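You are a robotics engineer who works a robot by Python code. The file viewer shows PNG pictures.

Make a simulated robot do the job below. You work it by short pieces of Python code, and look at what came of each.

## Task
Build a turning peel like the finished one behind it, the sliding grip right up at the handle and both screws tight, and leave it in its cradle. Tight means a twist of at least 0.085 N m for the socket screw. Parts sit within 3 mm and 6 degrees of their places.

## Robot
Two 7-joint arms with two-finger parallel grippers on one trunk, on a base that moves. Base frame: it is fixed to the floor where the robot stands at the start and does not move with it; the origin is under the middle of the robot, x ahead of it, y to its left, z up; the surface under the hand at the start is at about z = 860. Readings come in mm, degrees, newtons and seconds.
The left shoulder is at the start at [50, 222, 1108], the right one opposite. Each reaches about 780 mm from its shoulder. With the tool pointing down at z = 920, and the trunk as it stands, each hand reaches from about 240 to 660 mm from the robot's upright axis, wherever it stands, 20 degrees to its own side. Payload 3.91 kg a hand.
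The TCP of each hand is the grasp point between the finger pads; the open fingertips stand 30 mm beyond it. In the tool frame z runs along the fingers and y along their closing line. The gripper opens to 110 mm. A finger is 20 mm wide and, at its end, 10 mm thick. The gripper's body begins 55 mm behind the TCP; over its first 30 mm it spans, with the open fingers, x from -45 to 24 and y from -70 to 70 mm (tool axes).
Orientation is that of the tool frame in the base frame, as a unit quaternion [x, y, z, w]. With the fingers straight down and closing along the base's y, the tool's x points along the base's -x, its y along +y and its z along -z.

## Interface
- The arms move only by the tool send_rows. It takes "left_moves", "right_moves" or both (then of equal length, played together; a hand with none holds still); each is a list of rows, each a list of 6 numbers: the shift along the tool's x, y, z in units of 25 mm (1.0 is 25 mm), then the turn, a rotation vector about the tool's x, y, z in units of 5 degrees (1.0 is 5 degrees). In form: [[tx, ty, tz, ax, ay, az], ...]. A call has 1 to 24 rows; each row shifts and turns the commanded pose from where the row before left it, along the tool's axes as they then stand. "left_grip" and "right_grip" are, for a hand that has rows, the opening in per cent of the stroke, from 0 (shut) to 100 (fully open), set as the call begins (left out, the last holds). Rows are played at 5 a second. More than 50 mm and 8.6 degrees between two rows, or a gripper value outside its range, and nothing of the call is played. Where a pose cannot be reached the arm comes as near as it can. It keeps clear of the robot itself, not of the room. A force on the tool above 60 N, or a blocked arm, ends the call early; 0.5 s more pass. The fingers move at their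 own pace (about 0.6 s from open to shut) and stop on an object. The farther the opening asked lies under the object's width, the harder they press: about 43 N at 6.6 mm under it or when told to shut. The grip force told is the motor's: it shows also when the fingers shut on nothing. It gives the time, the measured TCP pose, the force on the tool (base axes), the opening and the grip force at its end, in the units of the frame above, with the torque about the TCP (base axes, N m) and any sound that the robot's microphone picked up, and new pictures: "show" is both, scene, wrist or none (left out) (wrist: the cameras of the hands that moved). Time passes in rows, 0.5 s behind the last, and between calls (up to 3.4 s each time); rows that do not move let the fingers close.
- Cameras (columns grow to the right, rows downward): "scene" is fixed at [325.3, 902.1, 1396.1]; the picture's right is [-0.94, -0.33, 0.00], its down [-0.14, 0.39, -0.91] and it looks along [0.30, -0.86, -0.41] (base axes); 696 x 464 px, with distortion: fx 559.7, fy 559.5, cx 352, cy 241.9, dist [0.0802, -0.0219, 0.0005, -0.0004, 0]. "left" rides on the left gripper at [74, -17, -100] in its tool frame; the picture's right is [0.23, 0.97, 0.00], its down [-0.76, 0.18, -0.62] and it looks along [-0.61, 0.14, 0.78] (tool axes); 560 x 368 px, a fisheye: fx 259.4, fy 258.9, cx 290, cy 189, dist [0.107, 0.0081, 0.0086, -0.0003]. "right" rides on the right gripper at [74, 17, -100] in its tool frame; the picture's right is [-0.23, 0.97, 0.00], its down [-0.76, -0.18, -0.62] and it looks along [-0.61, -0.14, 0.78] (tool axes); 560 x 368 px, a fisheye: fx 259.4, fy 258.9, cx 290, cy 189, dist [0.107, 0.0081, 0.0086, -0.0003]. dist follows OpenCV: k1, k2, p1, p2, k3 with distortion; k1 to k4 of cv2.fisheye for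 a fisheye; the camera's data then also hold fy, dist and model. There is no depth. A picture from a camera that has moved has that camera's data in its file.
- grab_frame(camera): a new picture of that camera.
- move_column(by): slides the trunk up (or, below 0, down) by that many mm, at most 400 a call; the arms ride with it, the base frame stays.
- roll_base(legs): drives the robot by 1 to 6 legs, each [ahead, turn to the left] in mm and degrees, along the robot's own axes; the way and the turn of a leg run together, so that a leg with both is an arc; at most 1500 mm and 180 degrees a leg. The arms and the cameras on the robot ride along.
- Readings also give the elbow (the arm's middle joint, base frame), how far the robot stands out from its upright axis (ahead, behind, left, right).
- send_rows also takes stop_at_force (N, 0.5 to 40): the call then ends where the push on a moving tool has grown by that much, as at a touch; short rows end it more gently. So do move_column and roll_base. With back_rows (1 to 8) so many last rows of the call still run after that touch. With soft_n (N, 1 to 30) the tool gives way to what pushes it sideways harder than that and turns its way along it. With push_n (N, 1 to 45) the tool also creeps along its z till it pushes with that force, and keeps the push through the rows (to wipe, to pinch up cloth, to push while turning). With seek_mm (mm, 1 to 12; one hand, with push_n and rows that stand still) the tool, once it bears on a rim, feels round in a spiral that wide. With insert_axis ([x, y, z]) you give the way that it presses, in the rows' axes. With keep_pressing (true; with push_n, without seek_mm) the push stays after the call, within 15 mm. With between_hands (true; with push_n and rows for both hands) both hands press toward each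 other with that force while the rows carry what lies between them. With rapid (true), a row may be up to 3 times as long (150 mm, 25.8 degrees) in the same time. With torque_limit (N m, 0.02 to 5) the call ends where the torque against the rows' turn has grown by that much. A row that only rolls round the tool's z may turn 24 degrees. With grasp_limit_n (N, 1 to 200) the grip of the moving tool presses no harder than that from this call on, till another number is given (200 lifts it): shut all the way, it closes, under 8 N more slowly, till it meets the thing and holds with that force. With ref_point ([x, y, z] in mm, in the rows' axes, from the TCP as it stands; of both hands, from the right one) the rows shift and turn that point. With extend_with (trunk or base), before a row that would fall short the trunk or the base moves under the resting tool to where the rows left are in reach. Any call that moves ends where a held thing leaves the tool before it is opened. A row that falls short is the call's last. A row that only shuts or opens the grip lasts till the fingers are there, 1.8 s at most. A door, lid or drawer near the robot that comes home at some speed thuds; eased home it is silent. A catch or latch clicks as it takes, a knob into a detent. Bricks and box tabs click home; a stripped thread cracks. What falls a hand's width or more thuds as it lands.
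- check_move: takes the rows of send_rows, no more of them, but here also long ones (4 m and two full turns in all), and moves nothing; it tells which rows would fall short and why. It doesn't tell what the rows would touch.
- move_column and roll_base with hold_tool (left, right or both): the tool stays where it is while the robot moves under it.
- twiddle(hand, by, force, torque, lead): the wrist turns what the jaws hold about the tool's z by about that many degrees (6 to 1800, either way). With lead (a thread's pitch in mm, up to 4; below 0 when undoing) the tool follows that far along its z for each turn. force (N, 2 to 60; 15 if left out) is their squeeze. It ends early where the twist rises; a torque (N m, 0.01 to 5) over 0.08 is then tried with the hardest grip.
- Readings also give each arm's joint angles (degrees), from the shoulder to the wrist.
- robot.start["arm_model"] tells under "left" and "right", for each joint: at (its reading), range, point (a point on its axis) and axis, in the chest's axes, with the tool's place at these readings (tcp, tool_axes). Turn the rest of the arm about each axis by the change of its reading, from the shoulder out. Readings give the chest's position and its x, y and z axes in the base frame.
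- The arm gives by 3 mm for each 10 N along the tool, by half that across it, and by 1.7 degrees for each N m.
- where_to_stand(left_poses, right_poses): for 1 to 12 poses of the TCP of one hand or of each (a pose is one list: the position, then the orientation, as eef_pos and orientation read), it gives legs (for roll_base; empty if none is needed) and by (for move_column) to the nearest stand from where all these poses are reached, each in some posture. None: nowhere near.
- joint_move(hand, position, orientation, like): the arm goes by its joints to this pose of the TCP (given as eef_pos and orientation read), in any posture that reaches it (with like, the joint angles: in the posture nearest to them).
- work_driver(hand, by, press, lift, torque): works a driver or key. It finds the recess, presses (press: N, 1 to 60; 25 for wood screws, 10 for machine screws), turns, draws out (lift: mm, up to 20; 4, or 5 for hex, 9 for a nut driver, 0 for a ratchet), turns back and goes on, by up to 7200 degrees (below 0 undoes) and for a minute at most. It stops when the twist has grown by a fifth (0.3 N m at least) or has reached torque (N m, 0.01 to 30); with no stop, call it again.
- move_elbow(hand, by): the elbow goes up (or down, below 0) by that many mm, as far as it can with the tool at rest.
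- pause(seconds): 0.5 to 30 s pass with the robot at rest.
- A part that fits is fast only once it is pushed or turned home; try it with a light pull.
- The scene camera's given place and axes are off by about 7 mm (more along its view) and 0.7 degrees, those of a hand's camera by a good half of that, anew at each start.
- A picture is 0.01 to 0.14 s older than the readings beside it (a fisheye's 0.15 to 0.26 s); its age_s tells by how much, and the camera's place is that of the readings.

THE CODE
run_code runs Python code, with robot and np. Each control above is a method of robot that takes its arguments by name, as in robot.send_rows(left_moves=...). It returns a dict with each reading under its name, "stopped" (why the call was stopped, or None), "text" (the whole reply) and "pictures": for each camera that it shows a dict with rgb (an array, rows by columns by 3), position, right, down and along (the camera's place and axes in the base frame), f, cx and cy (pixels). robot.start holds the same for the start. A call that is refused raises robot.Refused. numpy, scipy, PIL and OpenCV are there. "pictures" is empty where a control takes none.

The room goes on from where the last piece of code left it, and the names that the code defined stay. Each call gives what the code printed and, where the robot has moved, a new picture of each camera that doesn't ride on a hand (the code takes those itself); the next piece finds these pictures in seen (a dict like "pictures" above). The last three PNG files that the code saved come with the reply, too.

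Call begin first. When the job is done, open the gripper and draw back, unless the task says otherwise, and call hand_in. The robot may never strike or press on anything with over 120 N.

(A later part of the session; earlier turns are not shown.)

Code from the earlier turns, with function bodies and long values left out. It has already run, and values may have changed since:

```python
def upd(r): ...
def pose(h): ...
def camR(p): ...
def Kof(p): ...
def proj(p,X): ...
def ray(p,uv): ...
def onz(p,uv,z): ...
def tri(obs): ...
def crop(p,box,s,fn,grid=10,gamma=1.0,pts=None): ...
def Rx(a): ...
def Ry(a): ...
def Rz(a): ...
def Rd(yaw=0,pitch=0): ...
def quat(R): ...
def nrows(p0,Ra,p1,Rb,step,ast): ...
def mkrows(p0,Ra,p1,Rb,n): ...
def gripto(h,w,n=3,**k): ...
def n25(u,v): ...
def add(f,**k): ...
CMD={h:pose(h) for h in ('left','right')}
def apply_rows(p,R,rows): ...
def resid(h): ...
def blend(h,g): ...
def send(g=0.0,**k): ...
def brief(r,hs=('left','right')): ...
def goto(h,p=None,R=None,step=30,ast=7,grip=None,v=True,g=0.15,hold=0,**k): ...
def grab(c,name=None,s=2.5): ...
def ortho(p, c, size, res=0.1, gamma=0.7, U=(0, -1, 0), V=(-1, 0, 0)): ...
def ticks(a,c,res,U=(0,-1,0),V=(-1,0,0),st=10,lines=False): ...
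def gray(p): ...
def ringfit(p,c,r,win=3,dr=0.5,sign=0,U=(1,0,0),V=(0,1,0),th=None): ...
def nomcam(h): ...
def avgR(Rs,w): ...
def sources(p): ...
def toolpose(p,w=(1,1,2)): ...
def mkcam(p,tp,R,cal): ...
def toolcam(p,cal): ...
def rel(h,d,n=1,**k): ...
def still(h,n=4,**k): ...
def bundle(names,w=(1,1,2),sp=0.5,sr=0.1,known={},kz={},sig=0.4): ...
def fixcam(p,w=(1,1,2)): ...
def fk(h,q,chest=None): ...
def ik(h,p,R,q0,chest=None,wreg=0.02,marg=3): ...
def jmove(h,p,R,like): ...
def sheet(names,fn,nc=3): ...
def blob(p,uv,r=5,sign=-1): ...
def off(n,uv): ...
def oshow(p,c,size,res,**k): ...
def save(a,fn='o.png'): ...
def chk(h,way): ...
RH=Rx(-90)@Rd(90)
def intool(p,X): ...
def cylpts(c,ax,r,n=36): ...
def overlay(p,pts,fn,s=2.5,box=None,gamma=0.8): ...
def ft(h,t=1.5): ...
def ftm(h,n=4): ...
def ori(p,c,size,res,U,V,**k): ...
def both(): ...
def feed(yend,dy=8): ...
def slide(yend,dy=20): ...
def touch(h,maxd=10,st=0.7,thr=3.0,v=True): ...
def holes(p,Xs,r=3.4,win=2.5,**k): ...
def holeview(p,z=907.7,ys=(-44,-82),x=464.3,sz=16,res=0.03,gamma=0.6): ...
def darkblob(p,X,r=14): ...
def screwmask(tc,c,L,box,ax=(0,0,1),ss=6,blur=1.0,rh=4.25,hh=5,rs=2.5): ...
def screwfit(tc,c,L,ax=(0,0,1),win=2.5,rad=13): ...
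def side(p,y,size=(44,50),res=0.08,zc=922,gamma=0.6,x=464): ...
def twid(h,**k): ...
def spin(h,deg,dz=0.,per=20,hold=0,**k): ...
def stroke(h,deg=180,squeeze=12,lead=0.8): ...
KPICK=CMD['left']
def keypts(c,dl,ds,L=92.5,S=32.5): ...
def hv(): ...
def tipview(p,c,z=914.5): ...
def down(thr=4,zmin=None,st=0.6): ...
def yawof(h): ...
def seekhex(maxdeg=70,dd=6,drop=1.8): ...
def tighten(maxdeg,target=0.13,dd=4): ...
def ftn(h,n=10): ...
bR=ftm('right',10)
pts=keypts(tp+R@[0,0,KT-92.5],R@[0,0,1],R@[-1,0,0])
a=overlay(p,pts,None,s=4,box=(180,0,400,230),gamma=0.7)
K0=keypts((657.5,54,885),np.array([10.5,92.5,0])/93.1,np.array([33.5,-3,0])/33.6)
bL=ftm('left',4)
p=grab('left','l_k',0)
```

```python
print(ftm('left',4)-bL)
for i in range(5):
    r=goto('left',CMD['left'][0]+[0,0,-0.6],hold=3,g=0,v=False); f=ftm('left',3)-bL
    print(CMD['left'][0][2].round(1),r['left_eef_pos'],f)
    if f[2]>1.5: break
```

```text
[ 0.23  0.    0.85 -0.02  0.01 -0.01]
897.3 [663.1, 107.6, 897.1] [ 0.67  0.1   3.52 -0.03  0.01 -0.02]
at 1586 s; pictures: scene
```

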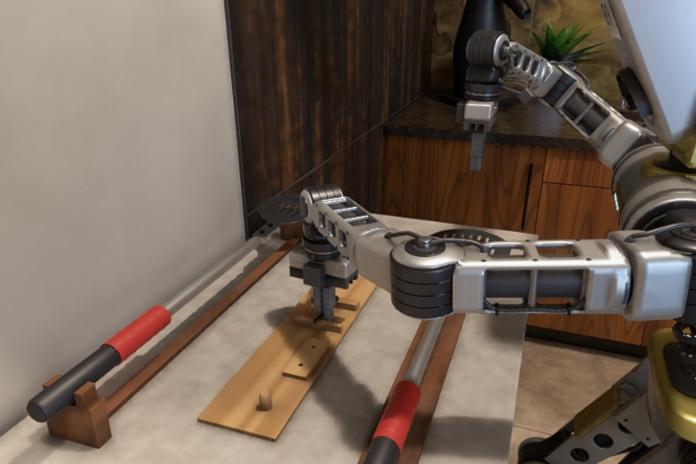

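```python
goto('left',CMD['left'][0]+[0,0,0.6],hold=2,g=0)
gripto('left',8,3)
gripto('left',22,3)
goto('left',CMD['left'][0]+[0,0,60],step=10,hold=2)
p=grab('left','l_k',0)
overlay(p,K0,'l_k.png',s=2.5)
```

```text
L p [663.0, 107.6, 897.1] res [ 0.3 -1.5 -0.8] [0.   0.   0.12] F [0.1, 1.0, 2.9] T [-0.05, 0.0, -0.04] w 4.2 gf 43.1 q [86, 19, -86, 65, -95, 90, -51]
L p [663.0, 107.5, 896.6] res [ 0.3 -1.6 -1.3] [0.   0.   0.12] F [-0.2, 0.2, 1.3] T [-0.01, 0.01, -0.01] w 8.8 gf 0.0 q [86, 19, -86, 65, -95, 90, -51]
L p [662.9, 107.6, 896.6] res [ 0.2 -1.5 -1.3] [0.   0.   0.12] F [-0.4, -0.6, 0.7] T [0.0, 0.03, 0.01] w 21.9 gf 0.1 q [86, 19, -86, 65, -95, 90, -51]
L p [663.0, 107.3, 957.3] res [ 0.2 -1.5 -0.5] [0.  0.  0.1] F [0.2, 0.2, -0.8] T [0.01, 0.01, 0.0] w 21.9 gf 0.0 q [91, 19, -84, 64, -92, 96, -51]
at 1591 s; pictures: scene, l_k.png
```

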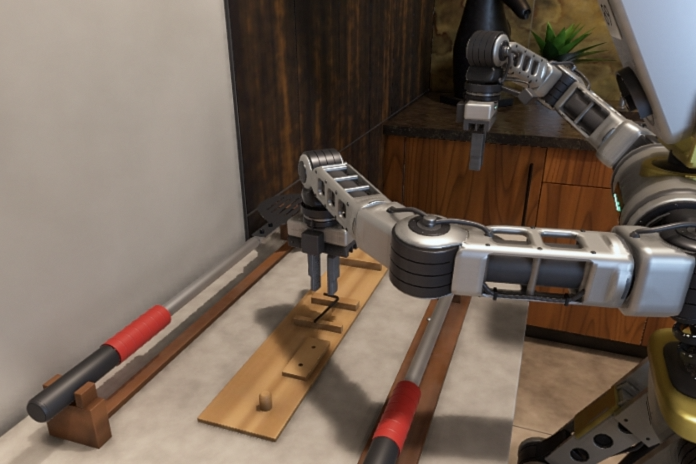

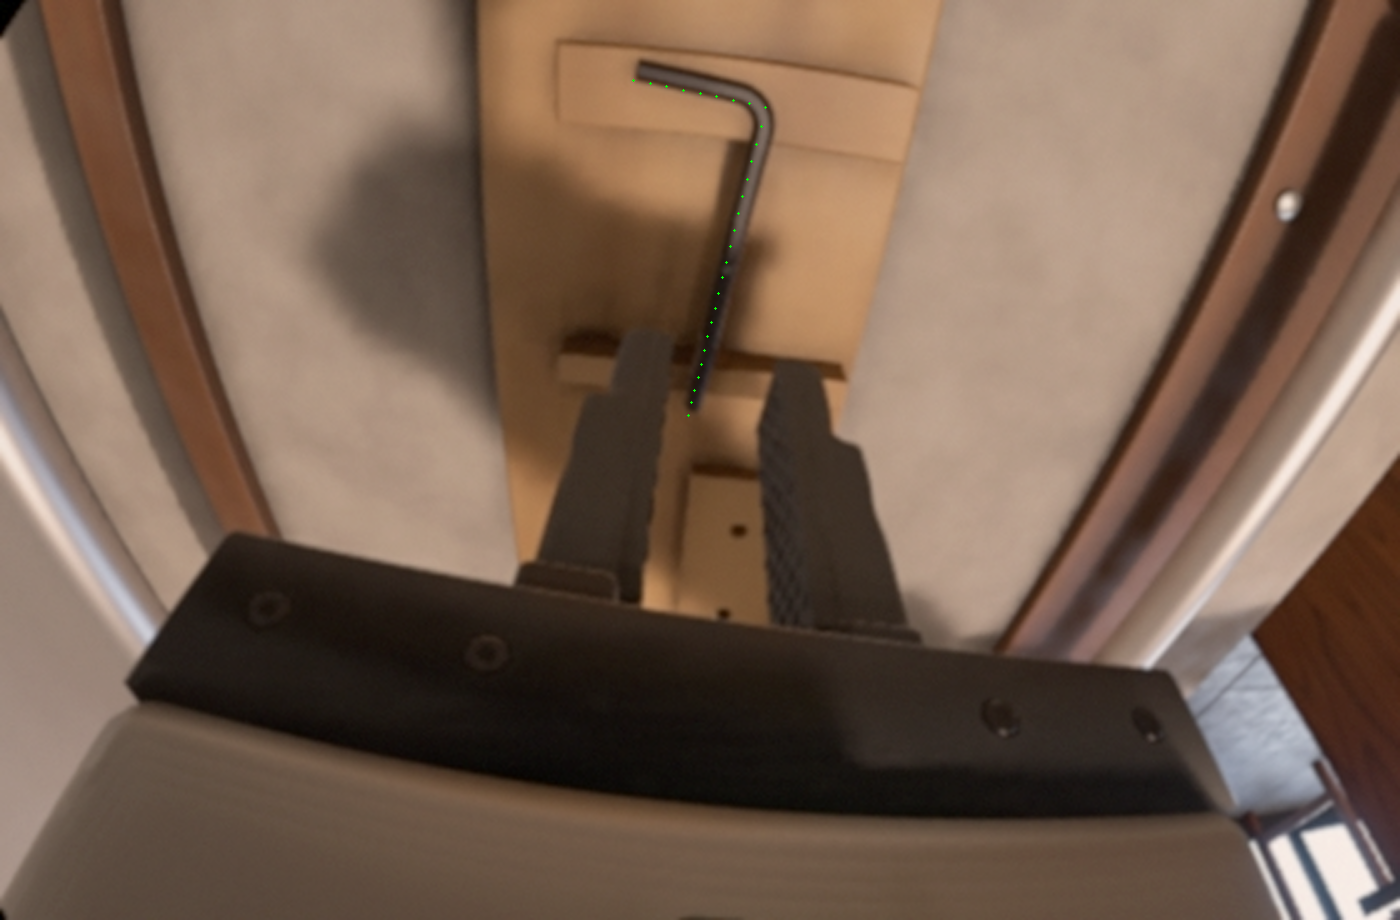

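```python
goto('left',[640,130,1030],Rd(90),step=25,grip=100)
goto('left',[465,462,1020],Rd(90),step=35)
goto('left',[465,462,990],Rd(90),step=15,hold=3)
p=grab('left','l_fin1',2)
save(oshow(p,(465,400,901.7),(260,90),0.2),'l_fin1o.png')
```

```text
L p [640.9, 130.4, 1029.5] res [ 0.8  0.3 -0.4] [-0.14 -0.28 -0.28] F [-0.1, 0.1, -0.3] T [0.03, 0.03, 0.01] w 110.0 gf 0.0 q [98, 24, -80, 71, -88, 104, -43]
L p [464.9, 465.2, 1019.2] res [-0.1  2.7 -0.7] [ 0.07 -0.21  0.  ] F [0.2, 0.3, 1.1] T [-0.02, 0.02, 0.01] w 110.0 gf 0.1 q [96, 87, -77, 102, -86, 108, -75]
L p [466.3, 464.7, 989.9] res [ 1.1  2.3 -0.1] [-0.   -0.14  0.07] F [-0.1, -0.2, -0.5] T [0.01, 0.04, -0.03] w 110.0 gf 0.0 q [92, 88, -79, 103, -87, 103, -75]
at 1596 s; pictures: scene, l_fin1.png, l_fin1o.png
```

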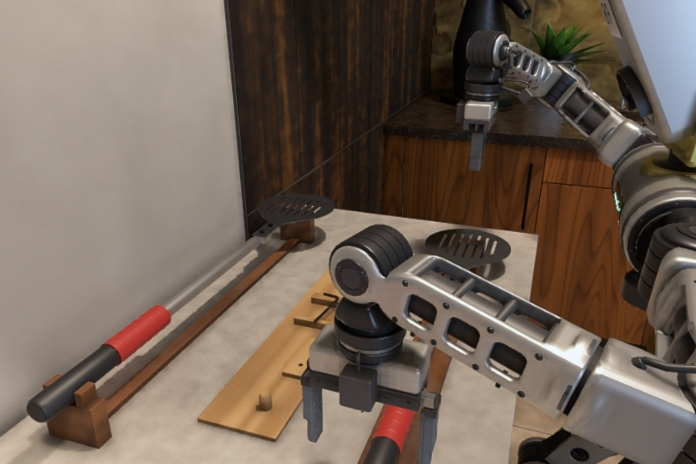

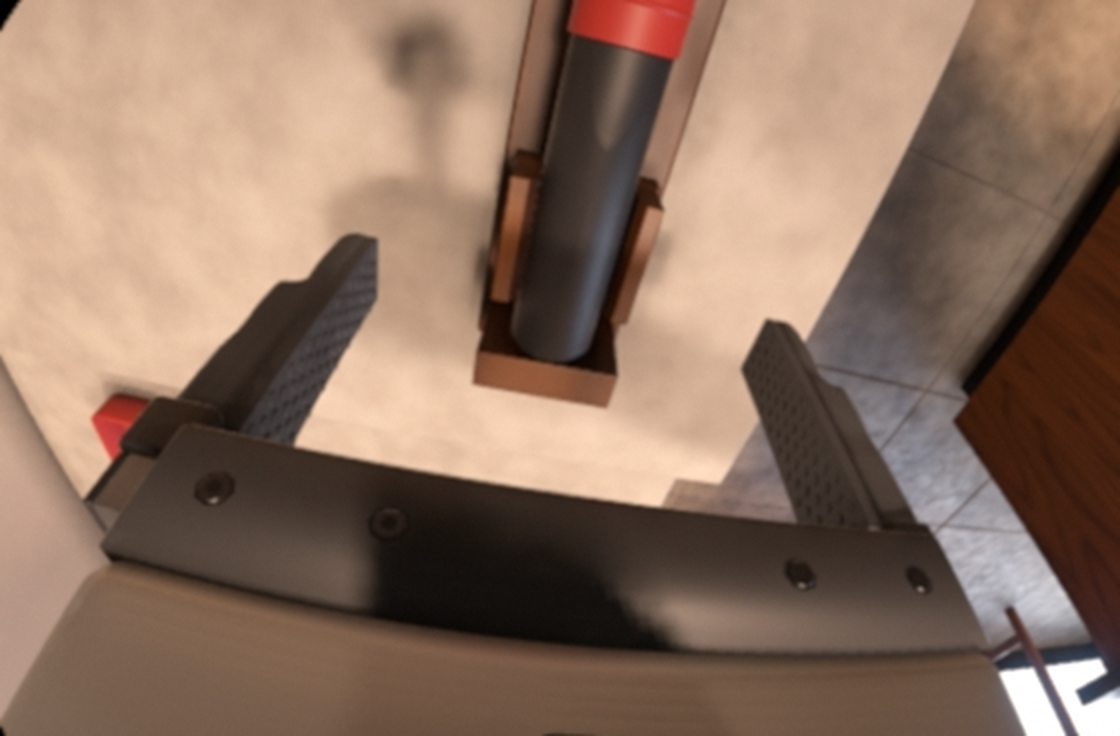

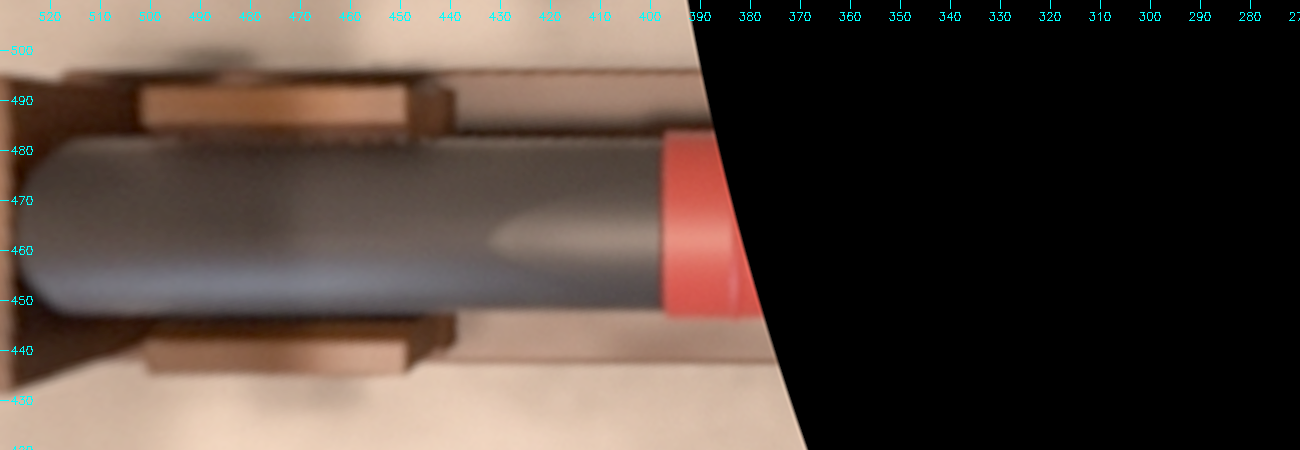

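```python
goto('left',[465,440,1040],Rd(90),step=25)
goto('left',[465,230,1040],Rd(90),step=35,hold=3)
p=grab('left','l_fin2',2)
goto('right',[465,-62,1040],Rd(0),step=25,grip=100)
goto('right',[465,-62,985],Rd(0),step=15,hold=3)
p=grab('right','r_fin',2)
save(oshow(p,(465,-110,908.8),(260,200),0.25),'r_fino.png')
```

```text
L p [465.2, 438.9, 1039.3] res [ 0.2 -0.9 -0.6] [-0.07  0.21 -0.14] F [0.1, -0.7, 1.2] T [0.0, 0.01, -0.03] w 110.0 gf 0.1 q [97, 84, -74, 104, -84, 112, -69]
L p [466.8, 229.3, 1038.5] res [ 1.5 -0.6 -1.3] [-0.07  0.21 -0.14] F [0.1, 0.2, -0.6] T [0.01, -0.03, 0.02] w 110.0 gf 0.1 q [104, 59, -80, 120, -73, 105, -27]
R p [465.8, -62.6, 1039.0] res [ 0.7 -0.5 -0.9] [-0.  0.  0.] F [-0.4, 0.1, -0.7] T [-0.01, 0.01, -0.01] w 110.3 gf 0.0 q [112, 28, -90, 111, -69, 92, -97]
R p [464.6, -62.3, 984.1] res [-0.3 -0.3 -0.8] [-0.  0. -0.] F [-0.1, 0.2, -0.1] T [0.0, 0.0, -0.02] w 110.3 gf 0.0 q [106, 28, -94, 114, -76, 87, -95]
at 1602 s; pictures: scene, l_fin2.png, r_fin.png, r_fino.png
```

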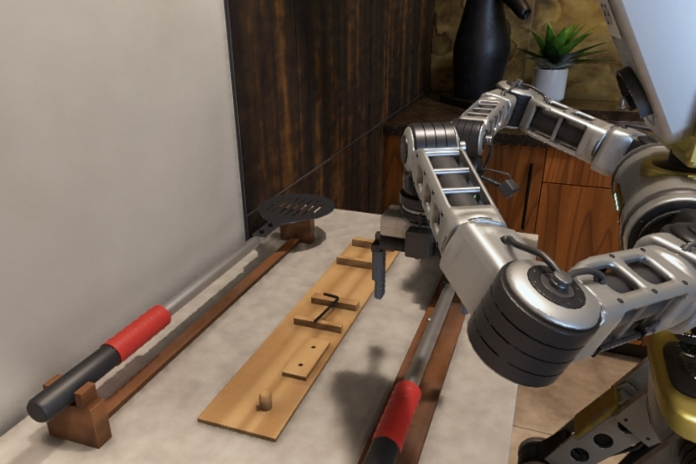

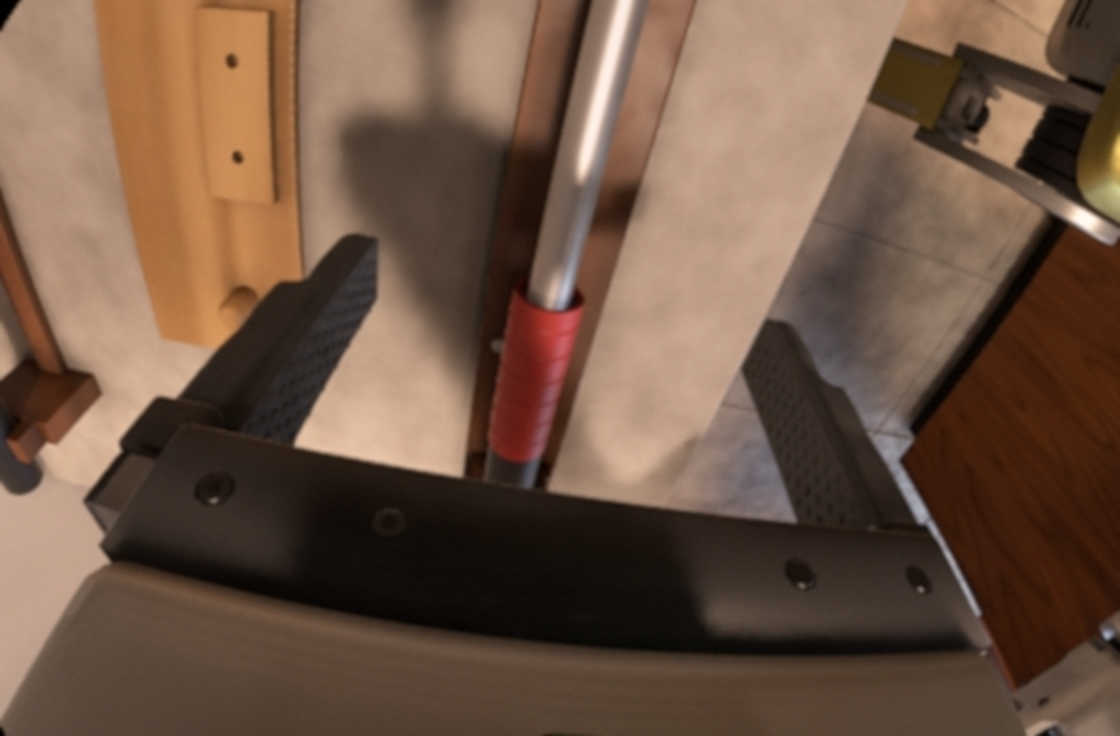

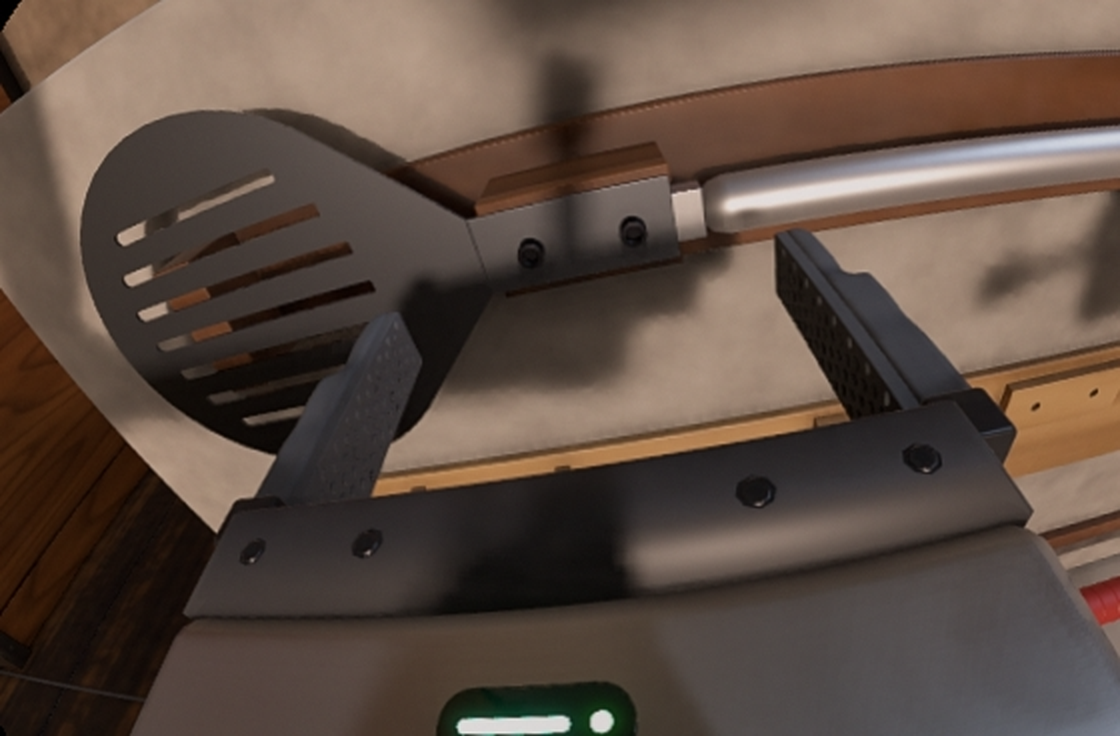

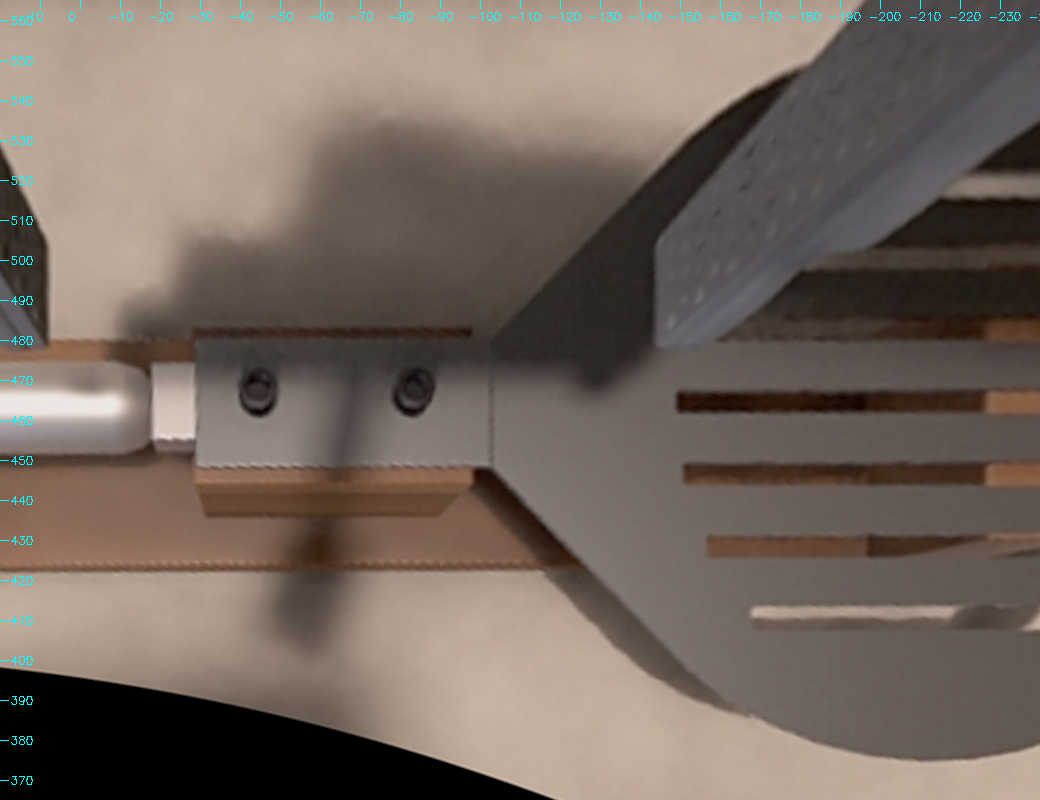

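```python
goto('left',[440,380,1120],Rd(45),step=35)
goto('right',[465,-62,1060],Rd(0),step=25)
goto('right',[660,-80,1060],Rd(-90),step=30,hold=3)
p=grab('right','r_cmp',2.5)
```

```text
L p [442.6, 377.5, 1119.1] res [ 2.2 -2.1 -0.8] [ 0.   -0.   -0.19] F [0.6, -0.3, 0.0] T [-0.02, 0.02, 0.02] w 110.0 gf 0.0 q [146, 76, -113, 107, -68, 115, -101]
R p [463.3, -62.2, 1060.6] res [-1.4 -0.2  0.5] [ 0.1 -0.   0.1] F [-0.5, 0.2, 0.2] T [0.01, 0.01, -0.02] w 110.3 gf 0.1 q [114, 28, -88, 109, -66, 95, -97]
R p [659.7, -80.7, 1061.9] res [-0.3 -0.6  1.6] [-0.07 -0.07 -0.  ] F [0.6, 0.4, 0.3] T [-0.01, 0.01, 0.03] w 110.3 gf 0.1 q [112, 11, -102, 55, -68, 96, -48]
at 1608 s; pictures: scene, r_cmp.png
```

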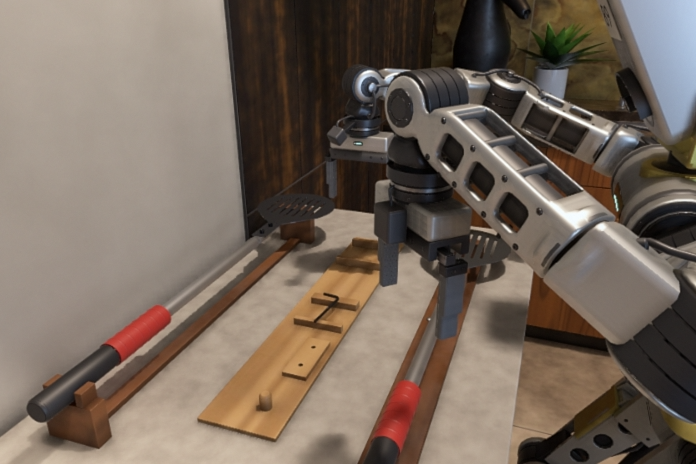

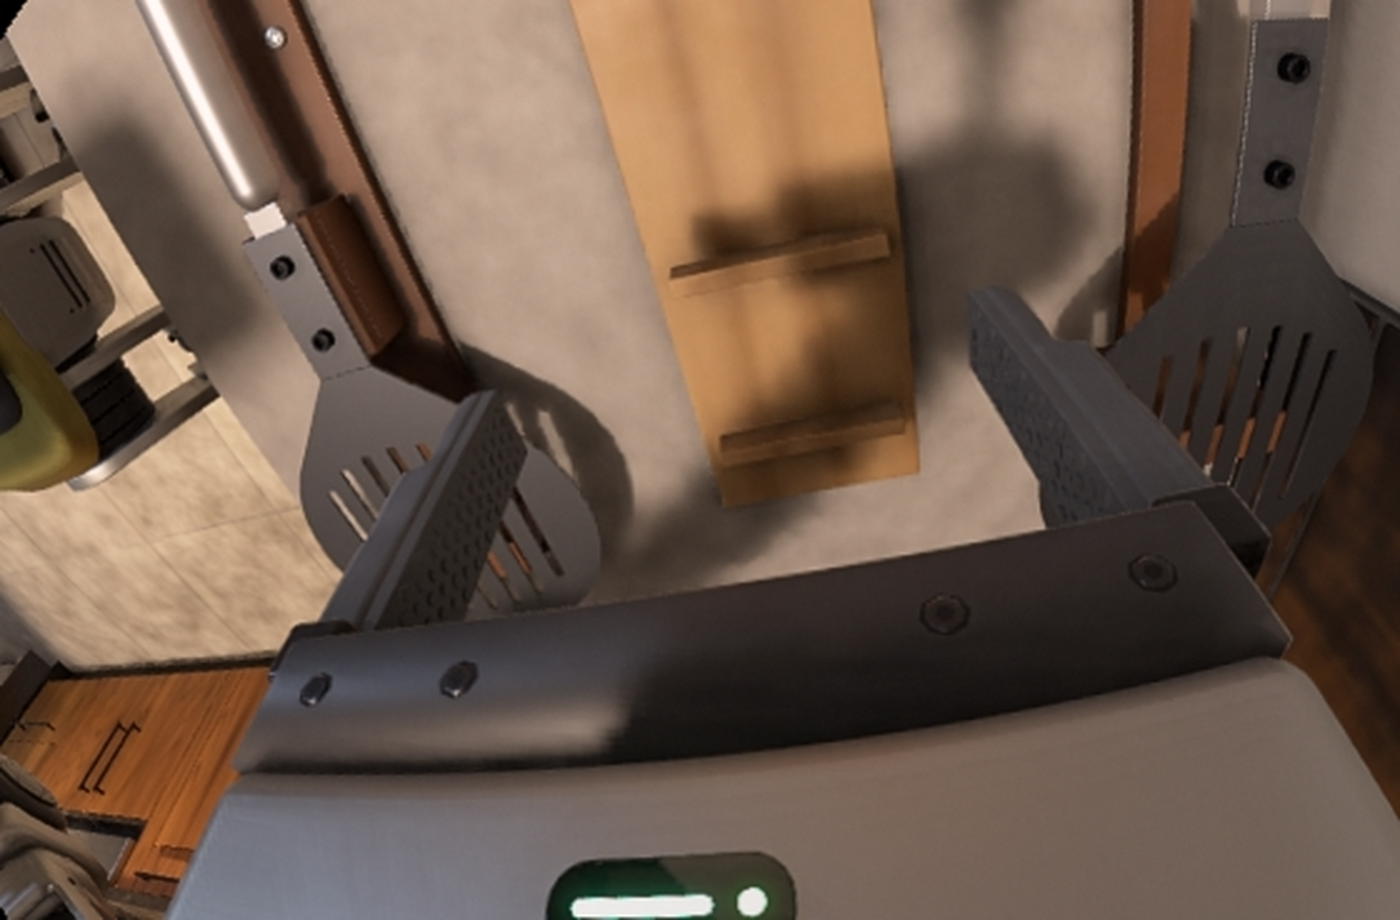

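```python
goto('right',[480,-200,1120],Rd(-20),step=30)
goto('right',[400,-300,1130],Rd(0),step=30,hold=1)
goto('left',[380,380,1150],Rd(20),step=30,hold=2)
r=robot.pause(seconds=2)
p=grab('scene','final',2)
s0=robot.start['pictures']['scene']['rgb']
save(np.hstack([s0,p['rgb']]),'cmp.png')
```

```text
R p [479.1, -200.1, 1121.3] res [-0.8 -0.1  1.1] [-0.07 -0.38  0.16] F [0.1, -0.3, 0.2] T [0.0, -0.01, -0.01] w 110.3 gf 0.0 q [122, 49, -90, 108, -62, 106, -98]
R p [401.9, -301.7, 1131.1] res [ 1.6 -1.4  0.9] [ 0.19  0.   -0.  ] F [1.3, -0.2, -0.6] T [-0.02, -0.02, 0.02] w 110.3 gf 0.0 q [135, 72, -94, 119, -57, 116, -126]
!! large residual left [ 34.7  -2.7 -15.3] [-0.04  0.23 12.77]
L p [414.7, 377.3, 1134.7] res [ 29.5  -2.3 -13. ] [-0.03  0.19 10.86] F [0.5, 0.5, 0.3] T [0.0, 0.0, -0.03] w 110.0 gf 0.0 q [168, 76, -134, 110, -62, 115, -113]
  stopped: None | left hand out of reach, approached as far as the arm can: row 3 (row 3: joint 1, 6 at its end (1 is at the shoulder); short by 16.0 mm and 6.0 degrees)
at 1615 s; pictures: scene, final.png, cmp.png
```

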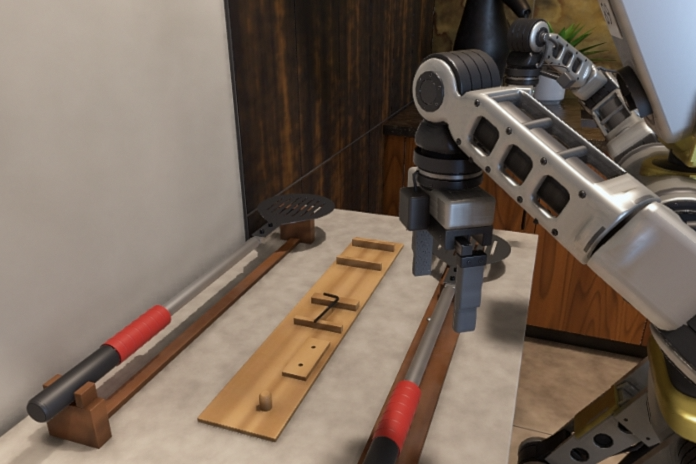

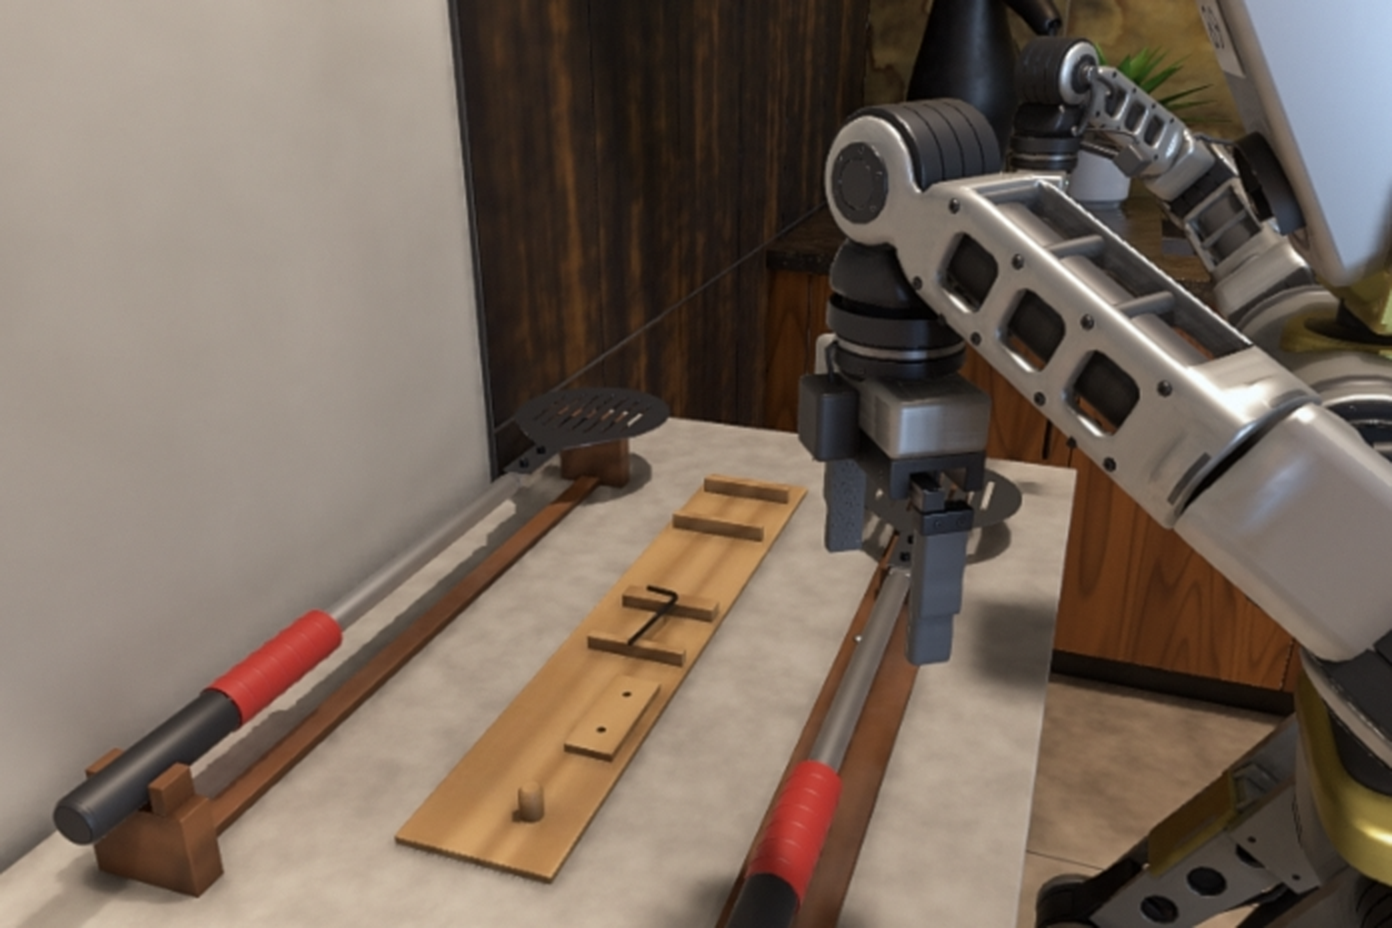

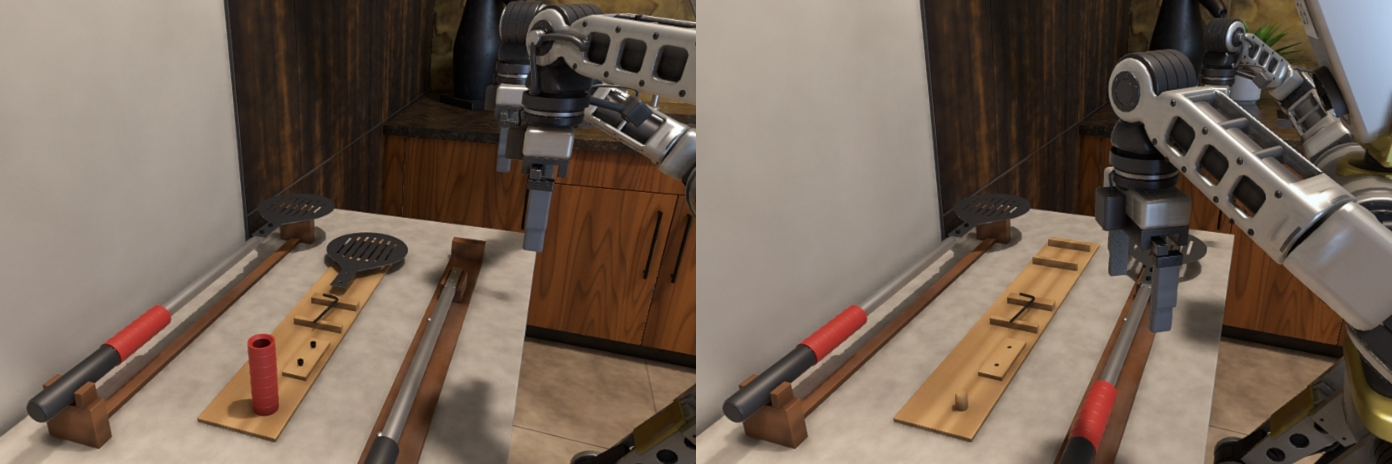

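Request:
hand_in()

```text
Handed in.
```

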